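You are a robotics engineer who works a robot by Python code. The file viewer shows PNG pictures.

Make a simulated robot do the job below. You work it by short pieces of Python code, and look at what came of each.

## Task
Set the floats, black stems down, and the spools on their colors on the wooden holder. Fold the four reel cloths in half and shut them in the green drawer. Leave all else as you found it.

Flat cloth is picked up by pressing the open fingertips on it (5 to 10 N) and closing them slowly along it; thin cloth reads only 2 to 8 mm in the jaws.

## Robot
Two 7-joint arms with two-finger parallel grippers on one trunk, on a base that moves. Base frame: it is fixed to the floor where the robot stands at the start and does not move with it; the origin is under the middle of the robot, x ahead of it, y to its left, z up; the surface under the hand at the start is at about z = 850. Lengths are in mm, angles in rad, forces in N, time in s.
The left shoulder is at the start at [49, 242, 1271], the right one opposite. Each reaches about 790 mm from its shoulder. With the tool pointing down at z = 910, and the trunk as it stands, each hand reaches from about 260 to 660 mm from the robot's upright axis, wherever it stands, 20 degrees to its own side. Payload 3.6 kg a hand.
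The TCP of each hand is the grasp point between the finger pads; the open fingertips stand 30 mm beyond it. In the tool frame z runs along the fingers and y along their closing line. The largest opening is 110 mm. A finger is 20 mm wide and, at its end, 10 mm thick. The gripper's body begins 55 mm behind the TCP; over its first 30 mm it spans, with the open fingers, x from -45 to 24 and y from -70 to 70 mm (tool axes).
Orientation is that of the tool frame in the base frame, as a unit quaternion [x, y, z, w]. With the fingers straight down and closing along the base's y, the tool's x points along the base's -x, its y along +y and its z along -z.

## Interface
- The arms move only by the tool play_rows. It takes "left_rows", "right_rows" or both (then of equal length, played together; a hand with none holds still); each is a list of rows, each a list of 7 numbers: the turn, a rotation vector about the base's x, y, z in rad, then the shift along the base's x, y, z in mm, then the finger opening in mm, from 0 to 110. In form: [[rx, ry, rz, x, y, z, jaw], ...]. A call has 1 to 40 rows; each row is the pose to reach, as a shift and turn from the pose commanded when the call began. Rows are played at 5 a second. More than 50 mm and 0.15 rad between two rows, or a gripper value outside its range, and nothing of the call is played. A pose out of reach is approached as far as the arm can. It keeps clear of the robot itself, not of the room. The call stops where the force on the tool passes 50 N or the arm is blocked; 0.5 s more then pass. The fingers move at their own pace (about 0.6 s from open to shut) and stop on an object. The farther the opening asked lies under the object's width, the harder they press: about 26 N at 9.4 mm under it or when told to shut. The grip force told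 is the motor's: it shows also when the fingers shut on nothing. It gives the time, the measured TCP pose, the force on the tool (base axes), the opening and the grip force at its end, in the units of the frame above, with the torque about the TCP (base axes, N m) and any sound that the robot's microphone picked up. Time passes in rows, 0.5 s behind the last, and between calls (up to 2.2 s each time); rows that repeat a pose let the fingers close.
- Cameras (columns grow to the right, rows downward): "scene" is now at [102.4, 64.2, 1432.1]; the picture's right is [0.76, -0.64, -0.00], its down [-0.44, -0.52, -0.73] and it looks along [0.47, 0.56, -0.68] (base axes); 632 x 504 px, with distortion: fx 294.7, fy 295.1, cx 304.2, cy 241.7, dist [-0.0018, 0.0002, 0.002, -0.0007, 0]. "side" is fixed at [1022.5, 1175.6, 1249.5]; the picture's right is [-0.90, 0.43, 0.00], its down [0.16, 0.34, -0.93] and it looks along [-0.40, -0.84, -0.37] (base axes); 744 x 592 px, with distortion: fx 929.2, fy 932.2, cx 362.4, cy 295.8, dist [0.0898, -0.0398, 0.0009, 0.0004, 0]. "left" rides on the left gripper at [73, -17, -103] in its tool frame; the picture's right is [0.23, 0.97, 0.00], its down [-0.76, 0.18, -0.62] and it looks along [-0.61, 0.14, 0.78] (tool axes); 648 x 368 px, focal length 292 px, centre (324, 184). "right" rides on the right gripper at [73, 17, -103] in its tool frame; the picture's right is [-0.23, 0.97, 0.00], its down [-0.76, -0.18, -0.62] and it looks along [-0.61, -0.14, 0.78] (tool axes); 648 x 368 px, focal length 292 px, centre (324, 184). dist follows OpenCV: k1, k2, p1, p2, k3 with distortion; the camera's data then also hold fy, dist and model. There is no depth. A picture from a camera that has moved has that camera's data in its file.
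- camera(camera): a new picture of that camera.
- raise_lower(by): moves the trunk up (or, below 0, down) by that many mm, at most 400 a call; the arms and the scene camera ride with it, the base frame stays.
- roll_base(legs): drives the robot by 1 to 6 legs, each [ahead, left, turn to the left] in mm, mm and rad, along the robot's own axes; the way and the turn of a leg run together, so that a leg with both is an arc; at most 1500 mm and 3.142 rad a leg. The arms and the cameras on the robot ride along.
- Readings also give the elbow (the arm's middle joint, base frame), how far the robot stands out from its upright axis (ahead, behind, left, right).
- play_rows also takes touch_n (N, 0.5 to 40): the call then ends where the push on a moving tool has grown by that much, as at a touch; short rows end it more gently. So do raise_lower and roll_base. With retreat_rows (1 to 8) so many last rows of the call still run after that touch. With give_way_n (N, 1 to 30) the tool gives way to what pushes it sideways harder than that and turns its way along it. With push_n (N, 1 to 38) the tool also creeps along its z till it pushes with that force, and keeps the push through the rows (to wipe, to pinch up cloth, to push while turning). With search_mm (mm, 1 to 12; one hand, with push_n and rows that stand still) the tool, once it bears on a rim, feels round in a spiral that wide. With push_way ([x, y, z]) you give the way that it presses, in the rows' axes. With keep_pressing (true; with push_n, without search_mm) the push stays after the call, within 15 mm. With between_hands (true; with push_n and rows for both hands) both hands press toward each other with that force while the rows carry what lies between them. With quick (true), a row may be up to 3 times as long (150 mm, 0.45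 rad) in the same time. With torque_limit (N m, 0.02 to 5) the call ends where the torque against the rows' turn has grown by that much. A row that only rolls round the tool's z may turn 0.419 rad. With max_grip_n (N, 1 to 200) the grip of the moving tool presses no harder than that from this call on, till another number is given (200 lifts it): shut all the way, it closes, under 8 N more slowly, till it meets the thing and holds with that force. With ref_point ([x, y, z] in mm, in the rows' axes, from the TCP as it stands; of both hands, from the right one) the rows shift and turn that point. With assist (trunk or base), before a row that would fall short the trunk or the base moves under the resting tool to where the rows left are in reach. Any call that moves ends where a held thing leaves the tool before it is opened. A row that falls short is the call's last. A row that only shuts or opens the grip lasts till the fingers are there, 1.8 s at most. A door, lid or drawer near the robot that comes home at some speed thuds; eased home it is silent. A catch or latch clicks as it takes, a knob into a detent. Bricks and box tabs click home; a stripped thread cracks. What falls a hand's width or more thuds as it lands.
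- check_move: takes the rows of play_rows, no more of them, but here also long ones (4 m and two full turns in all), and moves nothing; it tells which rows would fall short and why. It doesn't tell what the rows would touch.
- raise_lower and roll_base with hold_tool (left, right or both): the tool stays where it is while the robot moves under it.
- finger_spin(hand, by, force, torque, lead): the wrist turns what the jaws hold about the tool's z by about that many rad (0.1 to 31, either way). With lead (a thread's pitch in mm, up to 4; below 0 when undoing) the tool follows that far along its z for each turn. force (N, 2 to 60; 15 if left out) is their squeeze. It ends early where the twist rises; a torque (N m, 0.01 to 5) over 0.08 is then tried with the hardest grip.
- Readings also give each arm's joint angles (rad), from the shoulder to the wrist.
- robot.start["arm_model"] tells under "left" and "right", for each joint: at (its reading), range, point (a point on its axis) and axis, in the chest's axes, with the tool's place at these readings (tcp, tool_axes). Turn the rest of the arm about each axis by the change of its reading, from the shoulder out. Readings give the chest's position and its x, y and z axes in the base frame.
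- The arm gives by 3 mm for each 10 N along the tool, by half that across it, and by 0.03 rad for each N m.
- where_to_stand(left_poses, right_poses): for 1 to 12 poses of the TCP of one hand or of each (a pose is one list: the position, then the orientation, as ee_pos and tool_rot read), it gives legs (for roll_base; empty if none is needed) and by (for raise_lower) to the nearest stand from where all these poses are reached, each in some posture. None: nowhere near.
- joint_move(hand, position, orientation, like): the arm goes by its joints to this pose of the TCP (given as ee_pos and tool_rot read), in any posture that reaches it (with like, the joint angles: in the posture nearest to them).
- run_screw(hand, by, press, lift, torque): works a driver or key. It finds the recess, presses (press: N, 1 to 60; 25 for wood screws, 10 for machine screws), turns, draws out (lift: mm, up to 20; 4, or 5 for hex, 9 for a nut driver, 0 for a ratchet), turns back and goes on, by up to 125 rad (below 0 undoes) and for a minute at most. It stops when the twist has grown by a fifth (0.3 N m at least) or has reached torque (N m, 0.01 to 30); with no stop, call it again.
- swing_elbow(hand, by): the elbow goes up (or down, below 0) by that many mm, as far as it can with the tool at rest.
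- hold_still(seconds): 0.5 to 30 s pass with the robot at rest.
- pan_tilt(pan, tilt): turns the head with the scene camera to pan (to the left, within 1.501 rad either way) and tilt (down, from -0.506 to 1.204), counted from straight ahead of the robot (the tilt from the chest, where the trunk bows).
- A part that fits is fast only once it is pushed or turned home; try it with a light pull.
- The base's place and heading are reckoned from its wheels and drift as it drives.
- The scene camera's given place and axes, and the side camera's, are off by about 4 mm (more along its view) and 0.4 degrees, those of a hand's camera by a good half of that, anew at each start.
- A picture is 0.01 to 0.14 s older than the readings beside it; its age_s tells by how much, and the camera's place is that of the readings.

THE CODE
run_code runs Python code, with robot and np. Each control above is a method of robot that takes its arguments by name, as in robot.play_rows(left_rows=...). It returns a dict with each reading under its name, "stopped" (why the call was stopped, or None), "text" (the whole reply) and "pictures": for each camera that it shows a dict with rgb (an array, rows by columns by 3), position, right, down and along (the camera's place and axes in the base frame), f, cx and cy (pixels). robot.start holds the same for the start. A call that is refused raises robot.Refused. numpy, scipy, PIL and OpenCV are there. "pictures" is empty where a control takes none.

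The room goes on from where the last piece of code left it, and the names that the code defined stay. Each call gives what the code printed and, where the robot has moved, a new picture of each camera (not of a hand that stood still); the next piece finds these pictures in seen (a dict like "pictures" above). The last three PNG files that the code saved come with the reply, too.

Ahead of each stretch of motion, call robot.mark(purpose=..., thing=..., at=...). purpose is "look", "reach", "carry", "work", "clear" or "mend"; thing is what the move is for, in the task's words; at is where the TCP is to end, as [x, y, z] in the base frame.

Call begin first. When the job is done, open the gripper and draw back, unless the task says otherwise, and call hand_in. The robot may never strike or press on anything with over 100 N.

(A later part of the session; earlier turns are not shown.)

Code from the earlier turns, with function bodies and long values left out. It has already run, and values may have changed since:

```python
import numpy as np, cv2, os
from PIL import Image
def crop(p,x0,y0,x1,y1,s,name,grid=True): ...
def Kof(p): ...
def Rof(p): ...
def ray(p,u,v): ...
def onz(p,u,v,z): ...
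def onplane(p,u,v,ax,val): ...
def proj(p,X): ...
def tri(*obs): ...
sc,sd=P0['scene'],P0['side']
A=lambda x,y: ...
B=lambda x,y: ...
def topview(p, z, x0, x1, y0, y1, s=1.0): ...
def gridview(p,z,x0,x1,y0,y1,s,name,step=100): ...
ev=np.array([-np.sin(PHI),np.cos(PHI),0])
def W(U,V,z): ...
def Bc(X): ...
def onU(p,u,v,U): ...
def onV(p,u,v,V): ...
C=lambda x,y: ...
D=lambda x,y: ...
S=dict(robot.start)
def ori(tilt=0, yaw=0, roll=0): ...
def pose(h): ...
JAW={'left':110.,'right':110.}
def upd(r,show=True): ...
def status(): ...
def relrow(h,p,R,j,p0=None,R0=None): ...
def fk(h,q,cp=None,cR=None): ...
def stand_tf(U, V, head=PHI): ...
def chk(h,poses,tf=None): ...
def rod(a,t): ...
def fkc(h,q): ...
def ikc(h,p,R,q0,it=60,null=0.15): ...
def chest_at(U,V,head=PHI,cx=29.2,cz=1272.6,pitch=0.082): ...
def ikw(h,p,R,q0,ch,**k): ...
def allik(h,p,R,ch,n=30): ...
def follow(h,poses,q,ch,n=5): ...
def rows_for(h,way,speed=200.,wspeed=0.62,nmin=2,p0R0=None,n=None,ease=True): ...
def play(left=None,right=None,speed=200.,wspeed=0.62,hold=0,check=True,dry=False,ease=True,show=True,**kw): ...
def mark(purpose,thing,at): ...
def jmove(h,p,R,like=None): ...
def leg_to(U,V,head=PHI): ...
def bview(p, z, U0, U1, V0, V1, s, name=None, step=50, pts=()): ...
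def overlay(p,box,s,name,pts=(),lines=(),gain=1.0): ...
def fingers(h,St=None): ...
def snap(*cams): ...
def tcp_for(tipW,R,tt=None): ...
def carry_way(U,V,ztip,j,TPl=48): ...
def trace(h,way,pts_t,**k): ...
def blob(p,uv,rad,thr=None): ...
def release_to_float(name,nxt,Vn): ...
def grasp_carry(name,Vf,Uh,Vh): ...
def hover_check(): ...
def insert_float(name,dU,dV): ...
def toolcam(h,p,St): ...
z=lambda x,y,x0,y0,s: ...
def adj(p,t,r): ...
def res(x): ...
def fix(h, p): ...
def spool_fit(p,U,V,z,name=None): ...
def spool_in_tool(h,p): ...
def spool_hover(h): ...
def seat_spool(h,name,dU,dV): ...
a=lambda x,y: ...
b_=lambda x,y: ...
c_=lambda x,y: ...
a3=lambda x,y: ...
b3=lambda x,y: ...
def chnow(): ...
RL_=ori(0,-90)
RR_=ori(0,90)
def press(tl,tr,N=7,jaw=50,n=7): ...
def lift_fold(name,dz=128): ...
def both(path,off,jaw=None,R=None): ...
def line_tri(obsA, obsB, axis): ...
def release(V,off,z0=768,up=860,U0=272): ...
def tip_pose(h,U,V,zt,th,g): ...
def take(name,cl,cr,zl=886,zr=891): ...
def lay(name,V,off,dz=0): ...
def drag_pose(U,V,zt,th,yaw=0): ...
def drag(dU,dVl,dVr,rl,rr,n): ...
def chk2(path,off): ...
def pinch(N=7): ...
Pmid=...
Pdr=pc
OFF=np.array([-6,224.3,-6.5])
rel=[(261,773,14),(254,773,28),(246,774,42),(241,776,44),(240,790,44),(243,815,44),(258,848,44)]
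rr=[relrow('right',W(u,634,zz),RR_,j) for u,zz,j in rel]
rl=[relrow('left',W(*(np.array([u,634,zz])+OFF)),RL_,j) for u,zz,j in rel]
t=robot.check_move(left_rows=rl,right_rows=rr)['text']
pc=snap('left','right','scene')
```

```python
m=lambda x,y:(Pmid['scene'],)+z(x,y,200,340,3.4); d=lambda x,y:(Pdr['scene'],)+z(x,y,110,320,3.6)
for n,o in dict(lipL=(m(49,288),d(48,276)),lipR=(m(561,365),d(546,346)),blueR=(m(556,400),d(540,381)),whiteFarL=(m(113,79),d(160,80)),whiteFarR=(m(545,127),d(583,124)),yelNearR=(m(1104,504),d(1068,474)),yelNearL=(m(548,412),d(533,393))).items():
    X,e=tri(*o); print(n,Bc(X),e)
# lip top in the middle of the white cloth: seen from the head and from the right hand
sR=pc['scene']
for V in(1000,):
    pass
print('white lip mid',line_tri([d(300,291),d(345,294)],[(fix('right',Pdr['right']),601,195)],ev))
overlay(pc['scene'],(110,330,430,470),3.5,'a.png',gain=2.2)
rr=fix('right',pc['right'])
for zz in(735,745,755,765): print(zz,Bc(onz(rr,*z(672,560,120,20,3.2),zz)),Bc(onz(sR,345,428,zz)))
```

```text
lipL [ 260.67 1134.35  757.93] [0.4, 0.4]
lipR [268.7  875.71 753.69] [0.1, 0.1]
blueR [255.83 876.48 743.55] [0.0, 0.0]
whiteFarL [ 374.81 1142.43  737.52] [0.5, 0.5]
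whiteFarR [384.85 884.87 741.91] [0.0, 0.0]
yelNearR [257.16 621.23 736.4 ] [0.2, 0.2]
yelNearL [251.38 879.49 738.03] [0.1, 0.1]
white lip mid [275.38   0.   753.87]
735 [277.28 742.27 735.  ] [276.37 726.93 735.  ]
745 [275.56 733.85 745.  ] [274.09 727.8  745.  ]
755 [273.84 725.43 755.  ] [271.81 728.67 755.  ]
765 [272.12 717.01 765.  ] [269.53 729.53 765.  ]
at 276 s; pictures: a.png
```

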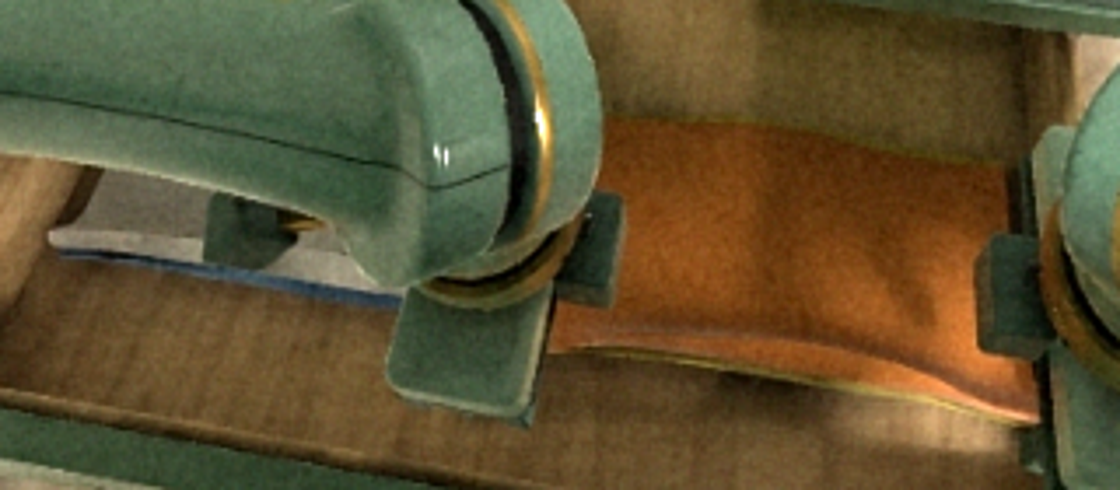

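```python
R0_=ori(0,0)
wl=[(W(290,930,835),ori(0,-45),80),(W(310,1005,800),R0_,108),(W(305,1005,766),R0_,108)]
wr=[(W(290,690,835),RR_,25),(W(308,750,803),RR_,14),(W(305,750,771),RR_,14)]
ext_l=[(W(244,1005,766),R0_,108),(W(244,1005,800),R0_,108),(W(290,1005,860),R0_,108)]
ext_r=[(W(246,750,771),RR_,14),(W(246,750,805),RR_,14),(W(290,745,865),RR_,14)]
t=robot.check_move(left_rows=[relrow('left',*x) for x in wl+ext_l],right_rows=[relrow('right',*x) for x in wr+ext_r])['text']; print(t)
if 'short' not in t:
    mark('reach','white and orange cloths',wr[-1][0])
    play(left=wl,right=wr,speed=150)
    mark('work','white and orange cloths',ext_r[0][0])
    play(left=ext_l[:1],right=ext_r[:1],speed=40,touch_n=6,ease=False)
    pc=snap('left','right','scene')
```

```text
every row is in reach
t 279.0 stopped None
  left UVz [ 305.3  1005.19  765.7 ] F [-0.1 -0.2  0.4] gap 107.5 grip 0.1 elb [ 161.05 1248.22 1016.9 ] q [0.66, 0.96, -1.2, 2.12, 1.34, -1.71, 1.63]
  right UVz [304.65 750.48 771.  ] F [-0.5 -0.4 -0.2] gap 14.0 grip 0.1 elb [225.27 473.59 933.1 ] q [0.72, 0.26, -1.28, 1.85, 1.4, -2.18, 0.55]
t 282.1 stopped None
  left UVz [ 244.1  1004.57  766.3 ] F [ 0.1 -0.4 -0.2] gap 107.5 grip 0.1 elb [ 132.04 1263.03 1023.1 ] q [0.55, 1.03, -1.24, 2.29, 1.21, -1.7, 1.75]
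  right UVz [245.97 749.83 771.2 ] F [-0.7  0.   0.1] gap 14.0 grip 0.1 elb [206.15 465.44 921.8 ] q [0.66, 0.28, -1.38, 2.01, 1.37, -2.25, 0.73]
at 282 s; pictures: scene, right, left, side
```

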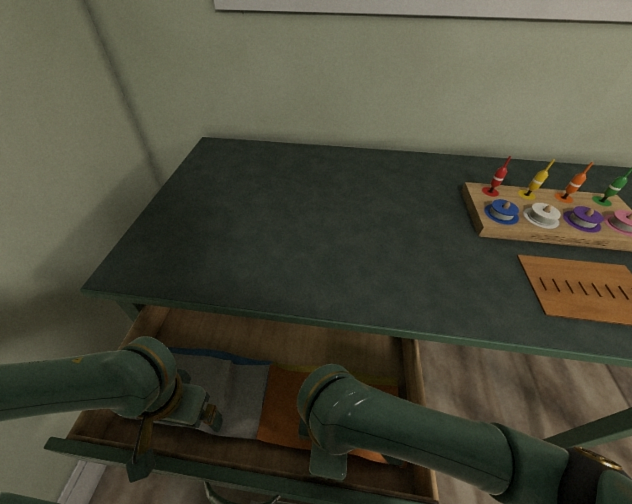

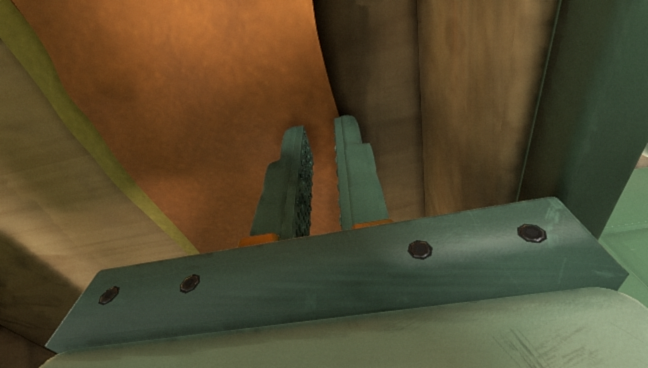

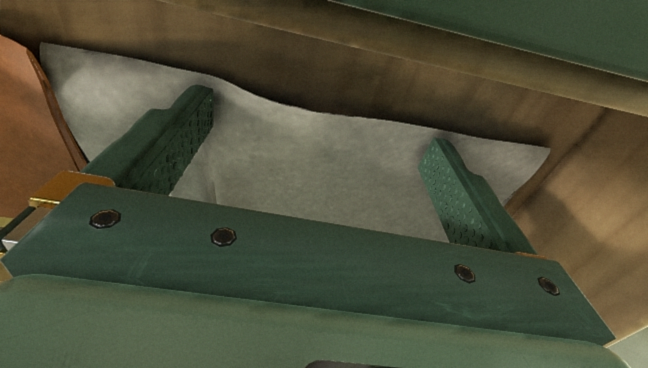

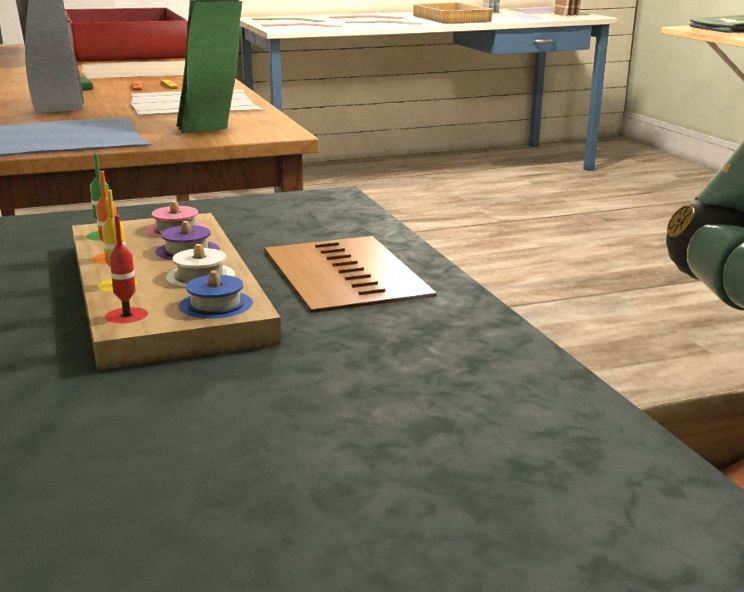

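```python
mark('clear','white and orange cloths',W(330,570,905))
r=play(left=[(W(245,1005,800),R0_,108),(W(285,1005,855),ori(5,0),108),(W(310,1000,890),ori(22,0),108)],
       right=[(W(246,750,805),RR_,20),(W(290,690,870),RR_,50),(W(330,560,905),RR_,80)],speed=170)
if r is not None:
    Pm2=snap('scene')
    mark('reach','green drawer',W(130,876,820))
    upd(robot.roll_base(legs=[leg_to(-180,768)])); print(S['stopped'],S['robot x, y, heading'],Bc(list(S['robot x, y, heading'][:2])+[0]),S['stands out'])
    pc=snap('scene','left')
    overlay(Pm2['scene'],(110,320,430,490),3.5,'a.png',gain=2)
    u,v=proj(pc['scene'],W(300,880,725)).astype(int); overlay(pc['scene'],(u-150,v-70,u+150,v+70),3.8,'b.png',gain=2)
    bview(pc['scene'],728,150,470,560,1220,1.7,'c.png',step=20)
    Image.fromarray(np.clip(np.array(Image.open('c.png'))*1.8,0,255).astype(np.uint8)).save('c.png')
```

```text
10 rows; check: left hand would fall short: row 8, 9, 10 (row 8: joint 4 at its end (1 is at the shoulder); short by 9.0 mm and 0.07 rad; the last pose is in reach with the trunk moved by 50.0 mm; with assist the robot looks for a place from which the rows are in reach)
at 282 s; pictures: scene, side
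```

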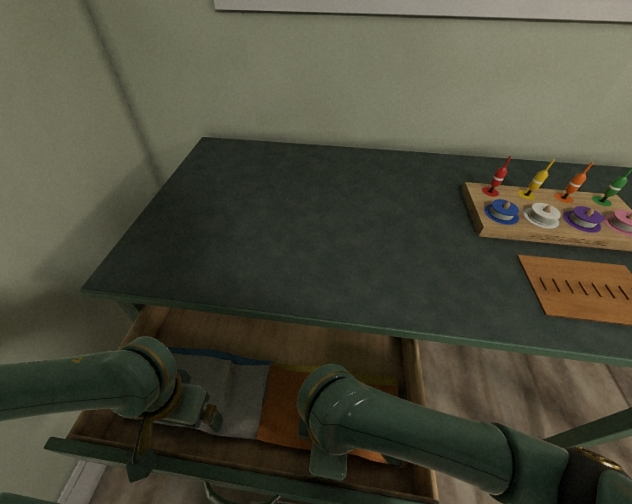

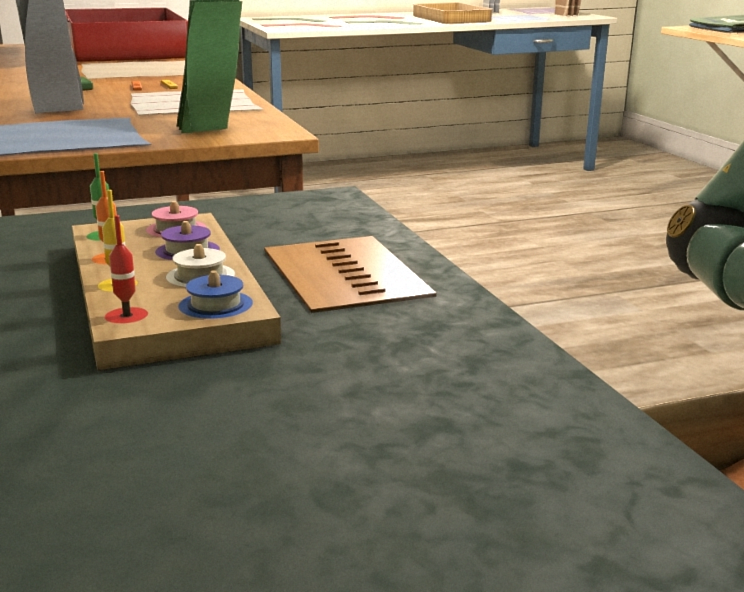

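```python
print('rear wall foot',Bc(onz(sd,628,136,0)),Bc(onz(sd,740,178,0)),'blue leg',Bc(onz(sd,590,170,0)))
def push_pose(U,V,zt,th):
    R=ori(th,0); return W(U,V,zt)-R.apply([-10,0,30]),R
tfc=stand_tf(-195,645)
print(chk('left',[(W(245,1005,800),R0_),(W(285,1002,850),ori(3,0)),(W(325,1000,875),ori(6,0))]+[tfc(*x) for x in[push_pose(150,877,820,8),push_pose(150,877,795,10),push_pose(300,877,795,28),push_pose(424,877,795,42),push_pose(330,877,830,42)]]))
```

```text
rear wall foot [-2577.12 -3665.59     0.  ] [-2522.41 -2586.69     0.  ] blue leg [-1896.93 -3000.84     0.  ]
every row is in reach
at 282 s; pictures: scene, side
```

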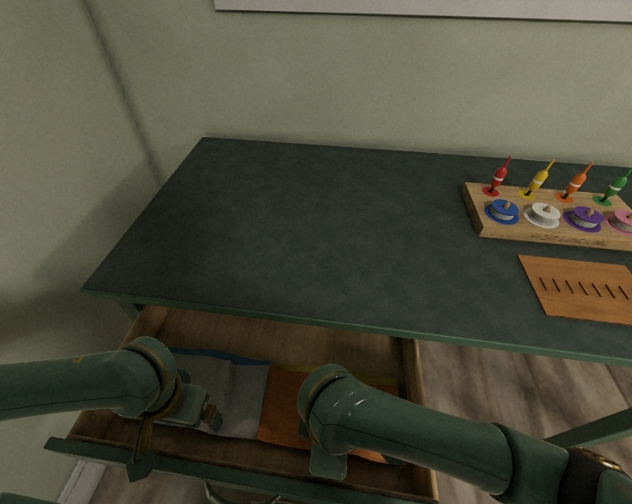

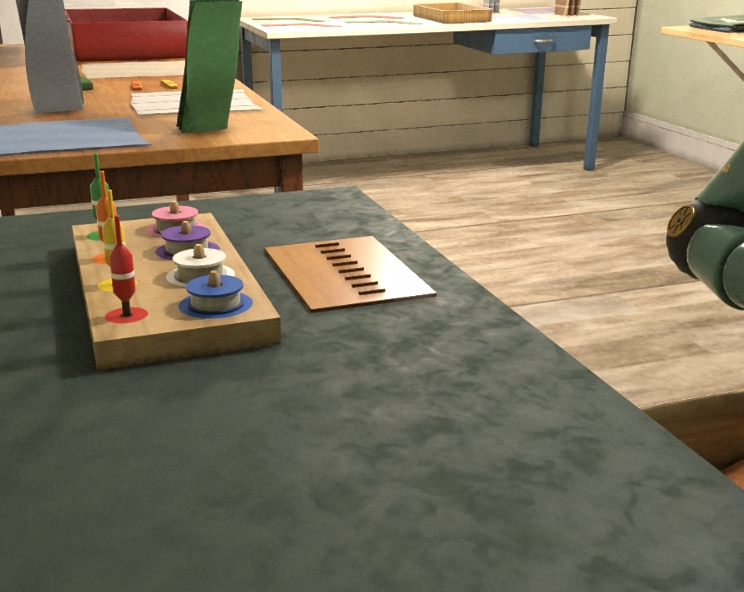

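```python
mark('clear','white and orange cloths',W(330,560,905))
r=play(left=[(W(245,1005,800),R0_,108),(W(285,1002,850),ori(3,0),108),(W(325,1000,878),ori(6,0),108)],
       right=[(W(246,750,805),RR_,20),(W(290,690,870),RR_,50),(W(330,560,905),RR_,80)],speed=170)
if r is not None:
    Pm2=snap('scene')
    mark('reach','green drawer',W(150,877,878))
    upd(robot.roll_base(legs=[leg_to(-198,645)])); print(S['stopped'],S['robot x, y, heading'],Bc(list(S['robot x, y, heading'][:2])+[0]),S['stands out'])
    pc=snap('scene','left')
    overlay(Pm2['scene'],(110,320,430,490),3.5,'a.png',gain=2)
    u,v=proj(pc['scene'],W(300,880,725)).astype(int); overlay(pc['scene'],(u-150,v-70,u+150,v+70),3.8,'b.png',gain=2)
    bview(pc['scene'],728,150,470,560,1220,1.7,'c.png',step=20)
    Image.fromarray(np.clip(np.array(Image.open('c.png'))*1.8,0,255).astype(np.uint8)).save('c.png')
```

```text
t 285.3 stopped None
  left UVz [324.4  999.85 877.9 ] F [-0.1 -0.7 -0.1] gap 107.5 grip 0.1 elb [ 182.48 1262.76 1059.  ] q [0.87, 1.03, -1.12, 2.37, 1.62, -1.97, 1.86]
  right UVz [330.79 560.3  904.4 ] F [-0.2 -0.2  0. ] gap 80.9 grip 0.1 elb [ 206.39  307.52 1025.2 ] q [0.83, 0.84, -0.92, 2.31, 1.98, -2.36, 0.52]
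t 287.2 stopped None
  left UVz [150.56 876.73 877.3 ] F [ 0.2 -0.3  0. ] gap 107.5 grip 0.1 elb [   7.93 1139.76 1058.9 ] q [0.87, 1.03, -1.12, 2.37, 1.62, -1.97, 1.86]
  right UVz [154.35 437.09 904.  ] F [-0.4  0.1 -0.5] gap 80.9 grip 0.0 elb [  28.84  184.28 1025.1 ] q [0.83, 0.84, -0.93, 2.31, 1.99, -2.37, 0.53]
None [-127.7, 661.6, -0.111] [-199.56  643.58    0.  ] [410.0, 310.0, 560.0, 530.0]
at 287 s; pictures: scene, right, left, side, a.png, b.png, c.png
```

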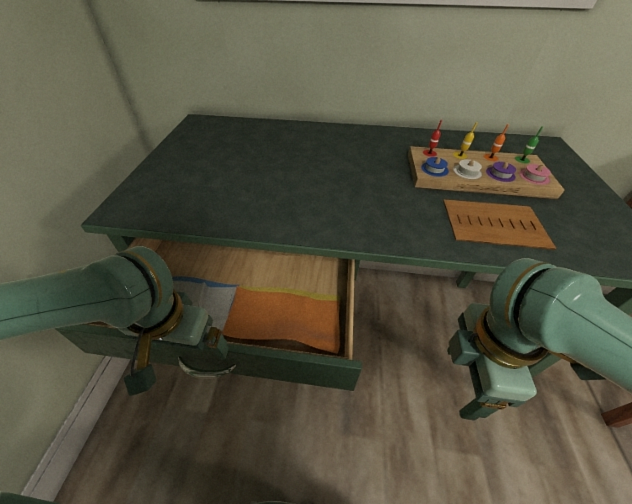

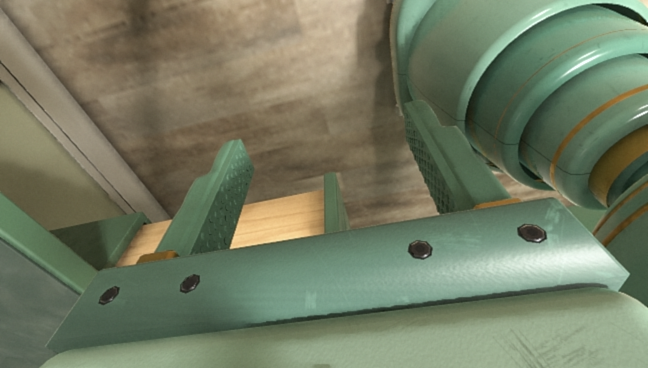

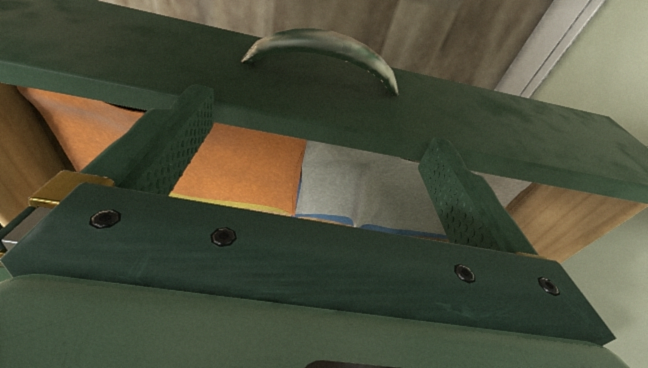

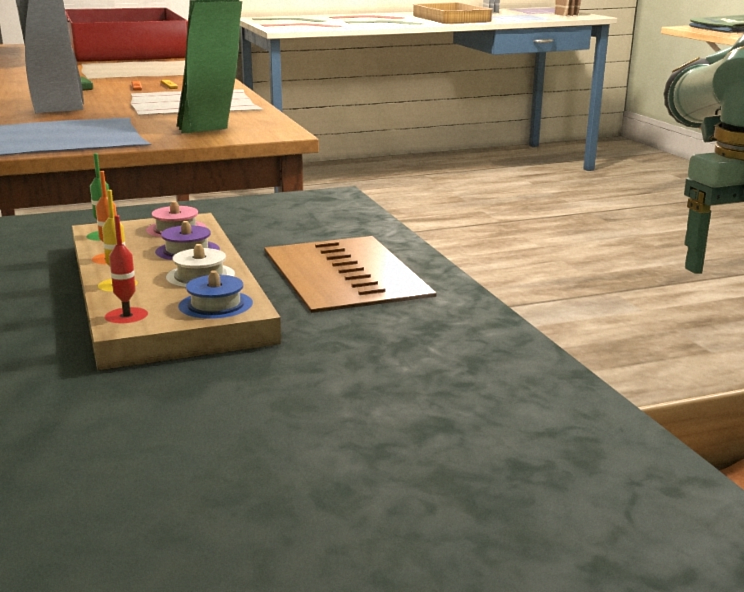

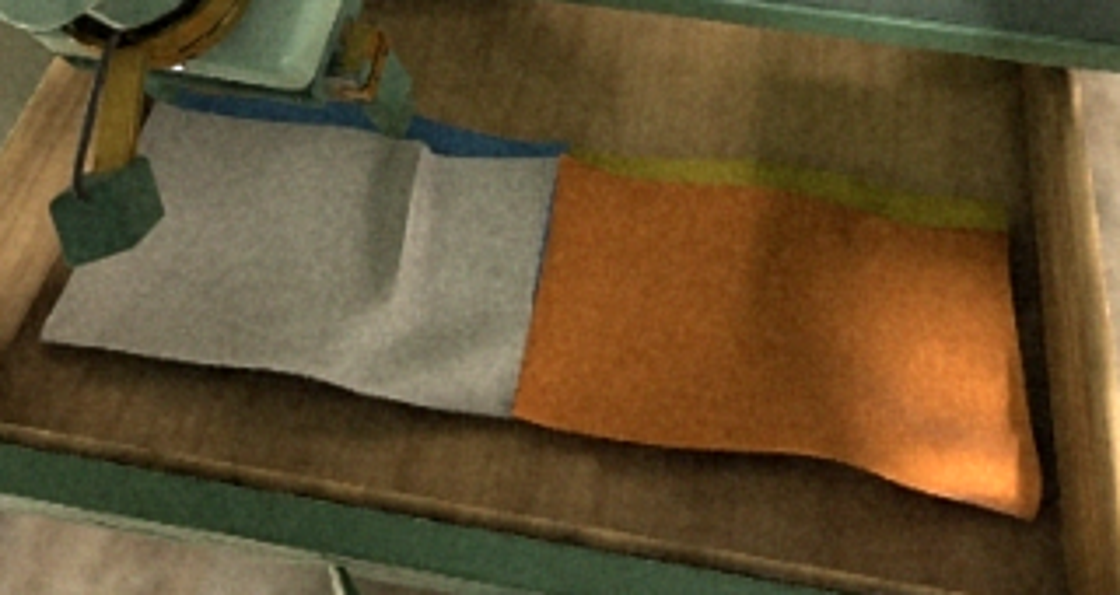

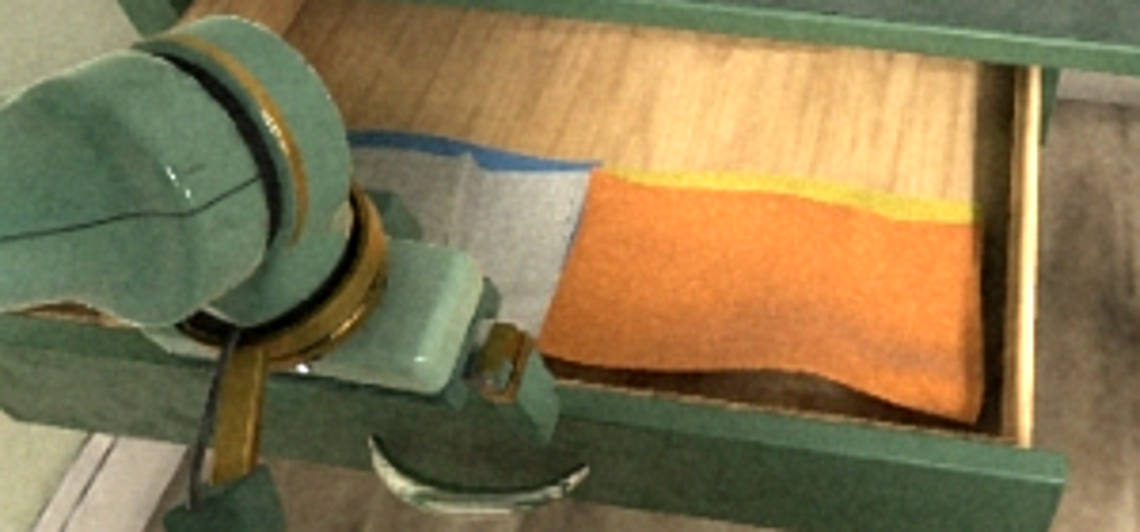

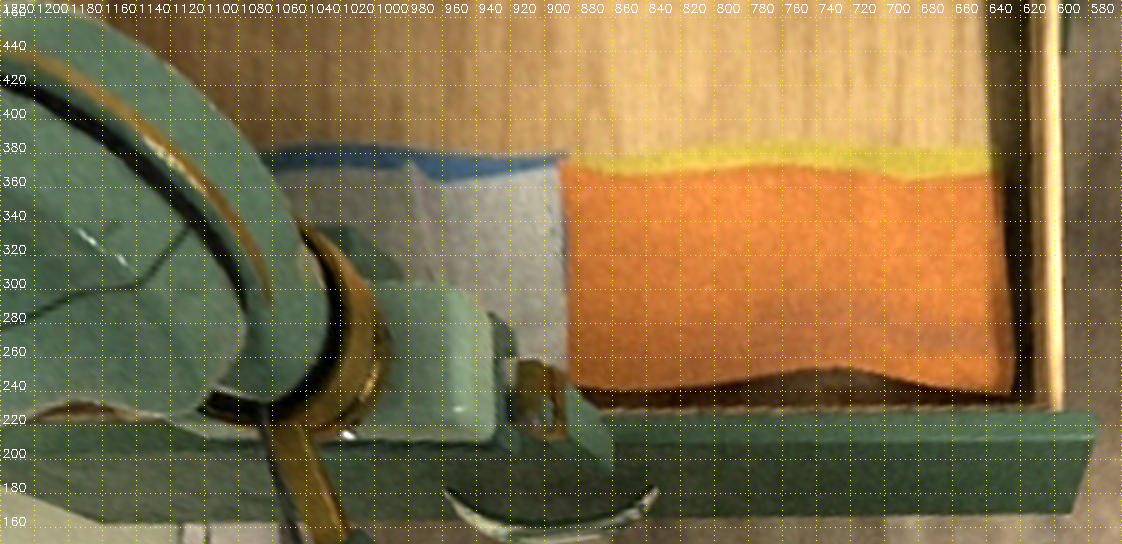

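```python
overlay(pc['left'],(150,110,470,240),3.6,'a.png',gain=1.5)
bview(Pm2['scene'],730,190,430,590,1190,1.9,'b.png',step=20)
Image.fromarray(np.clip(np.array(Image.open('b.png'))*2,0,255).astype(np.uint8)).save('b.png')
e1=(Pm2['scene'],)+z(422,141,110,320,3.5); u,v=proj(pc['scene'],W(300,880,725)).astype(int)
e2=(pc['scene'],)+z(471,154,u-150,v-70,3.8); f1=(Pm2['scene'],)+z(436,156,110,320,3.5); f2=(pc['scene'],)+z(486,171,u-150,v-70,3.8)
print('wrinkle top',Bc(tri(e1,e2)[0]),'foot',Bc(tri(f1,f2)[0]))
lc=fix('left',pc['left']); print('handle ends',Bc(onz(lc,241,62,760)),Bc(onz(lc,398,95,760)),'panel top',Bc(onz(lc,300,138,820)))
```

```text
wrinkle top [355.92 962.69 754.51] foot [354.97 956.54 738.15]
handle ends [167.89 815.73 760.  ] [165.42 935.19 760.  ] panel top [179.98 866.22 820.  ]
at 287 s; pictures: a.png, b.png
```

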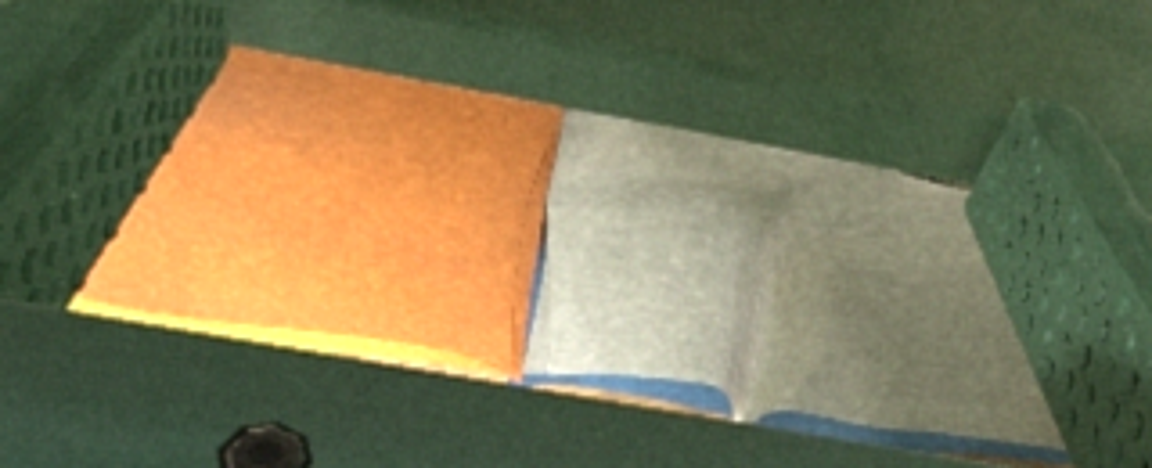

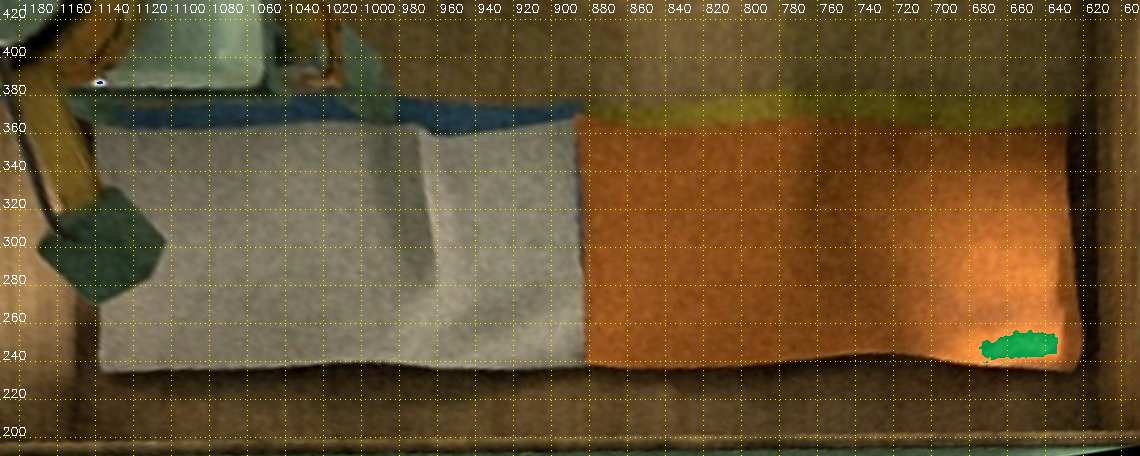

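```python
mark('work','green drawer',push_pose(424,876,797,42)[0])
w=[push_pose(152,876,818,8)+(108,),push_pose(156,876,798,11)+(108,),push_pose(280,876,797,27)+(108,),push_pose(400,876,797,42)+(108,)]
r=play(left=w,speed=75)
if r is not None and not S['stopped']:
    r=play(left=[push_pose(438,876,797,42)+(108,)],speed=18,touch_n=10,ease=False)
    p,R=pose('left'); print('tip',Bc(p+R.apply([-10,0,30])))
    print([l for l in r['text'].split('\n') if not any(l.startswith(k) for k in('left_','right_','time','trunk','robot x','stands','chest','head'))])
```

```text
t 292.0 stopped None
  left UVz [371.71 875.7  813.5 ] F [-2.5  0.3  0.1] gap 107.5 grip 0.4 elb [  40.25 1075.72  998.9 ] q [0.8, 0.73, -1.08, 1.72, 0.62, -1.23, 1.41]
  right UVz [153.85 437.03 904.4 ] F [-0.4 -0.4  0.3] gap 80.9 grip 0.0 elb [  28.84  184.28 1025.1 ] q [0.83, 0.84, -0.93, 2.31, 1.99, -2.37, 0.53]
t 294.5 stopped stopped in row 10 (left hand): the force on the tool changed by as much as was asked; the commanded pose now lies on the row's line, as far along as the tool got
  left UVz [396.97 875.67 812.7 ] F [-5.5  0.4  1. ] gap 107.5 grip 0.1 elb [  54.82 1061.33 1000.  ] q [0.85, 0.68, -1.08, 1.61, 0.66, -1.19, 1.33]
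  right UVz [153.39 436.68 904.5 ] F [-0.3 -0.2  0.4] gap 80.9 grip 0.0 elb [  28.84  184.28 1025.1 ] q [0.83, 0.84, -0.93, 2.31, 1.99, -2.37, 0.53]
tip [424.37 875.93 796.91]
["left joints allow a turn about the tool's z of: [5.236, -2.793]", 'heard: thud', "stopped in row 10 (left hand): the force on the tool changed by as much as was asked; the commanded pose now lies on the row's line, as far along as the tool got"]
at 294 s; pictures: scene, left, side
```

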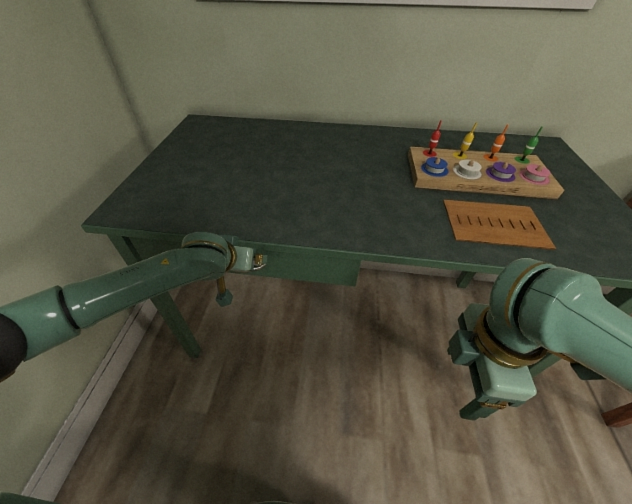

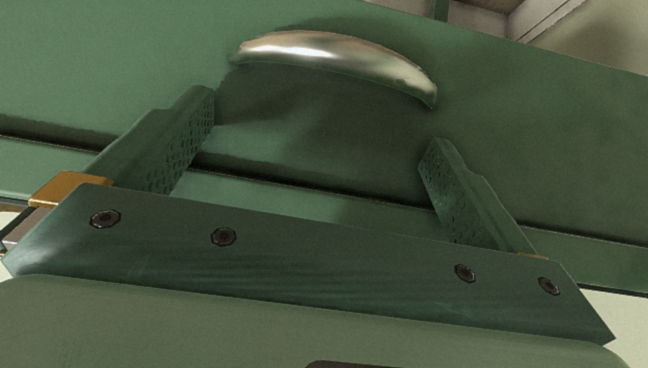

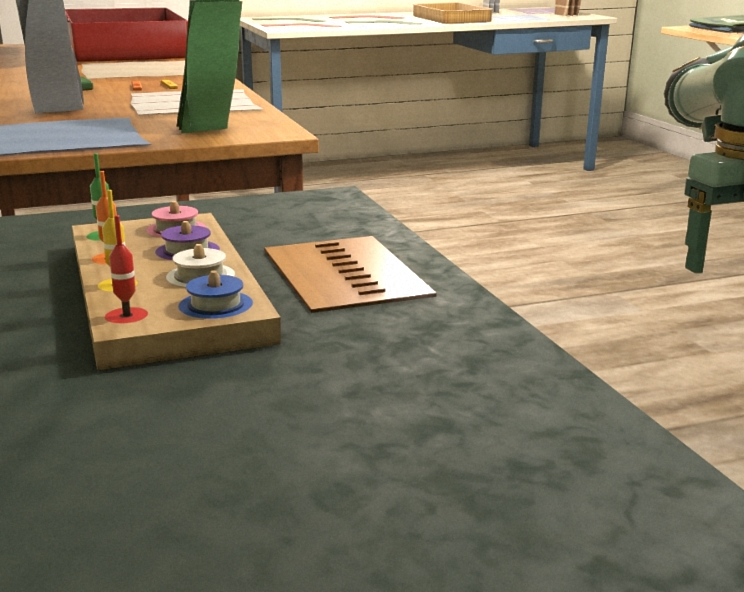

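```python
mark('clear','green drawer',W(250,876,860))
play(left=[push_pose(385,876,803,42)+(108,),(W(250,876,865),ori(25,0),108)],speed=150)
pc=snap('scene','left','side')
lc=fix('left',pc['left'])
overlay(lc,(0,0,648,260),1.8,'a.png',gain=1.5,pts=[W(423,816,760),W(423,935,760)])
overlay(pc['scene'],(395,105,585,260),5.5,'b.png',gain=1.5)
overlay(pc['side'],(50,140,300,380),4,'c.png')
```

```text
t 296.3 stopped None
  left UVz [250.88 876.64 865.2 ] F [ 0.  -0.4  0.3] gap 107.5 grip 0.2 elb [  12.98 1123.11 1033.9 ] q [0.79, 0.94, -1.04, 2.18, 1.14, -1.7, 1.61]
  right UVz [153.79 436.72 904.2 ] F [-0.2 -0.2  0.2] gap 80.9 grip 0.1 elb [  28.64  185.26 1024.8 ] q [0.83, 0.84, -0.93, 2.31, 1.98, -2.37, 0.52]
at 296 s; pictures: scene, left, side, a.png, b.png, c.png
```

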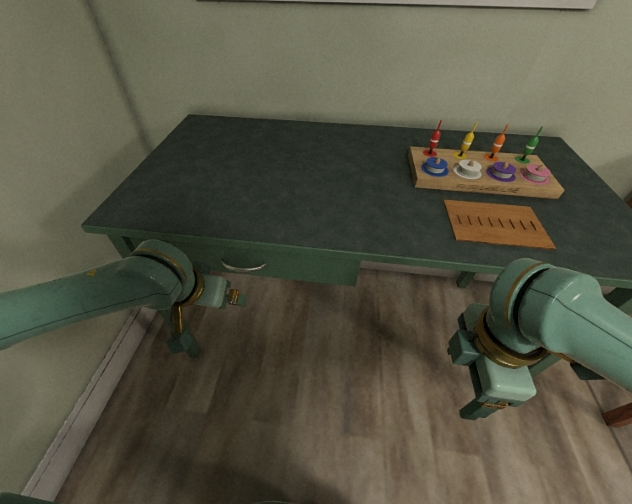

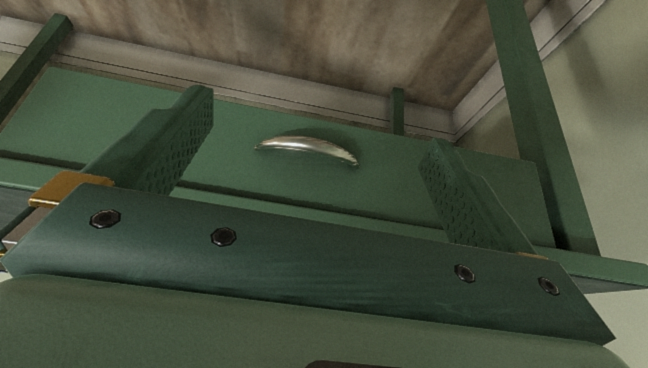

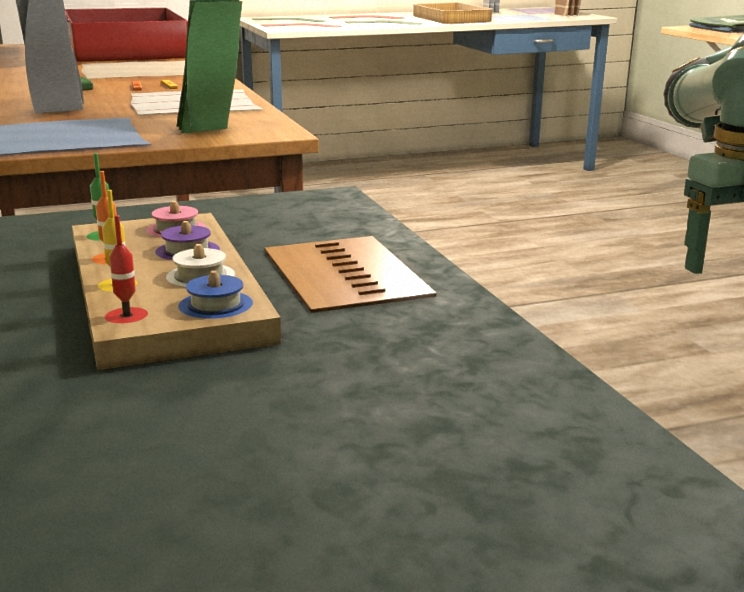

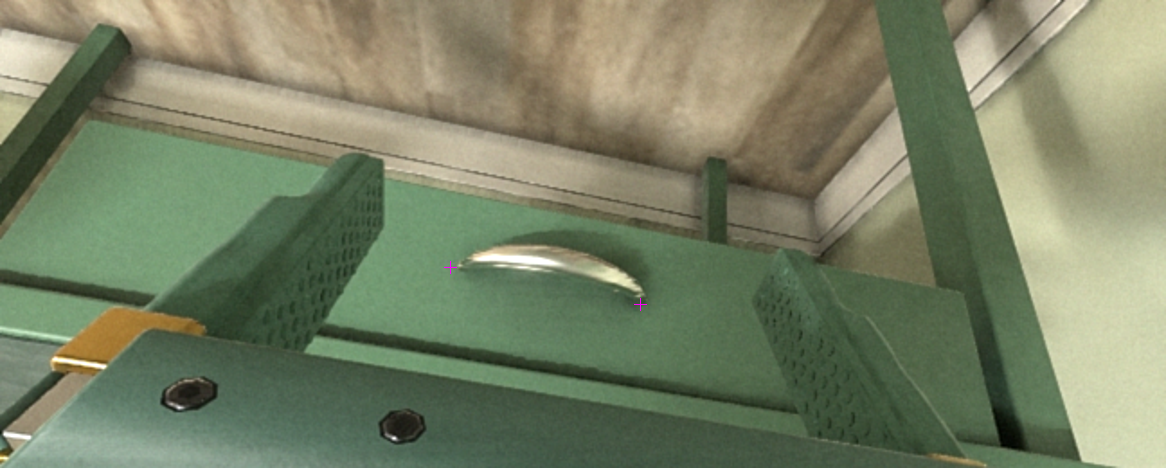

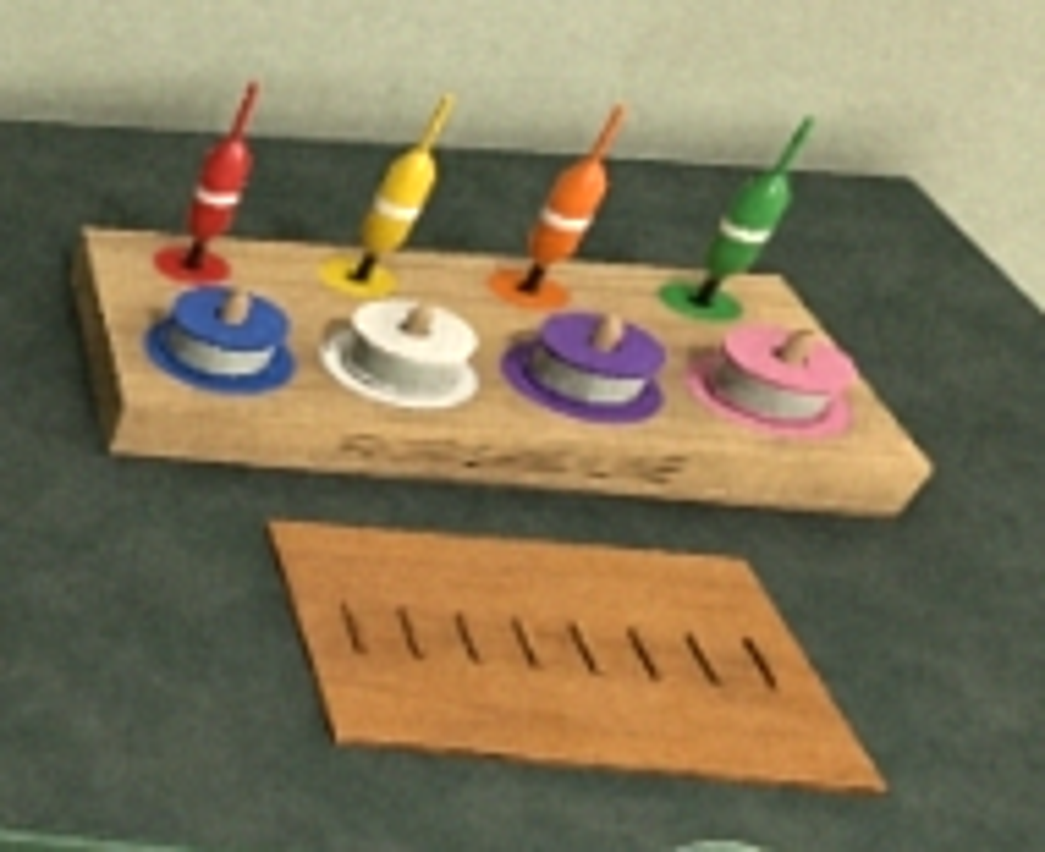

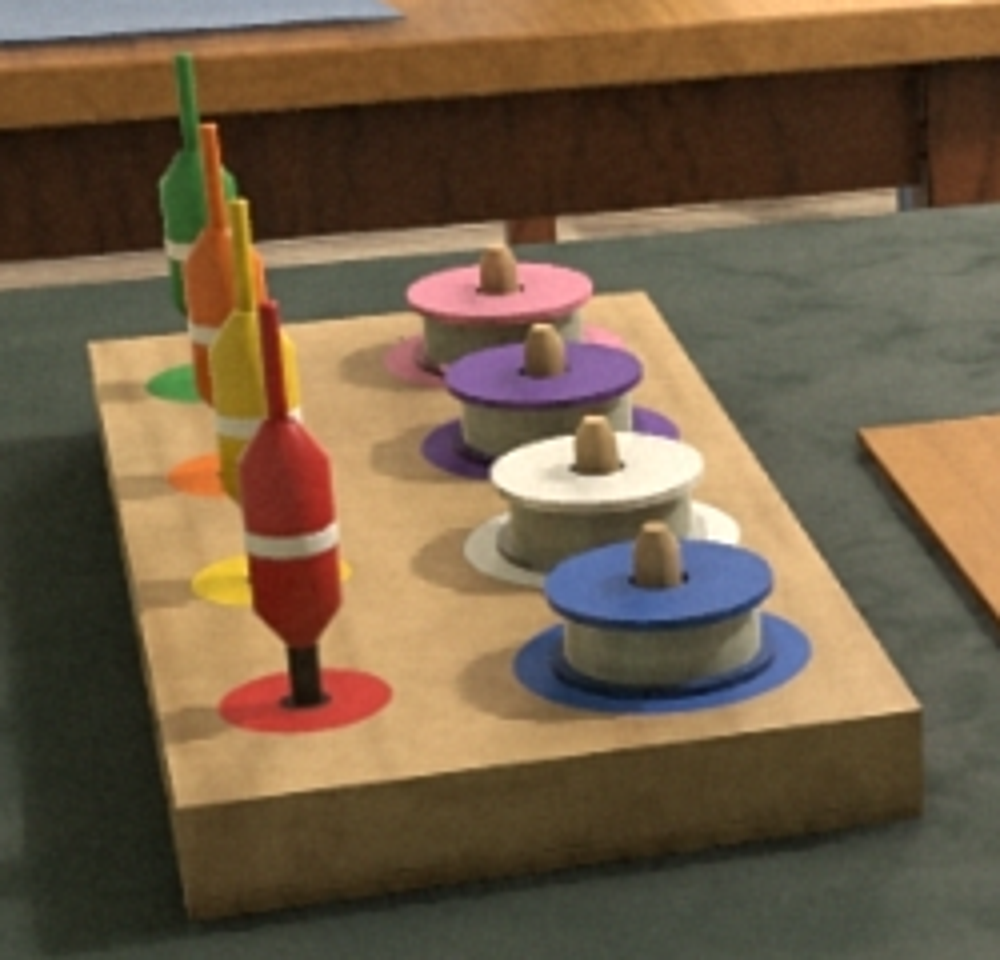

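Request:
hand_in()

```text
Handed in.
```

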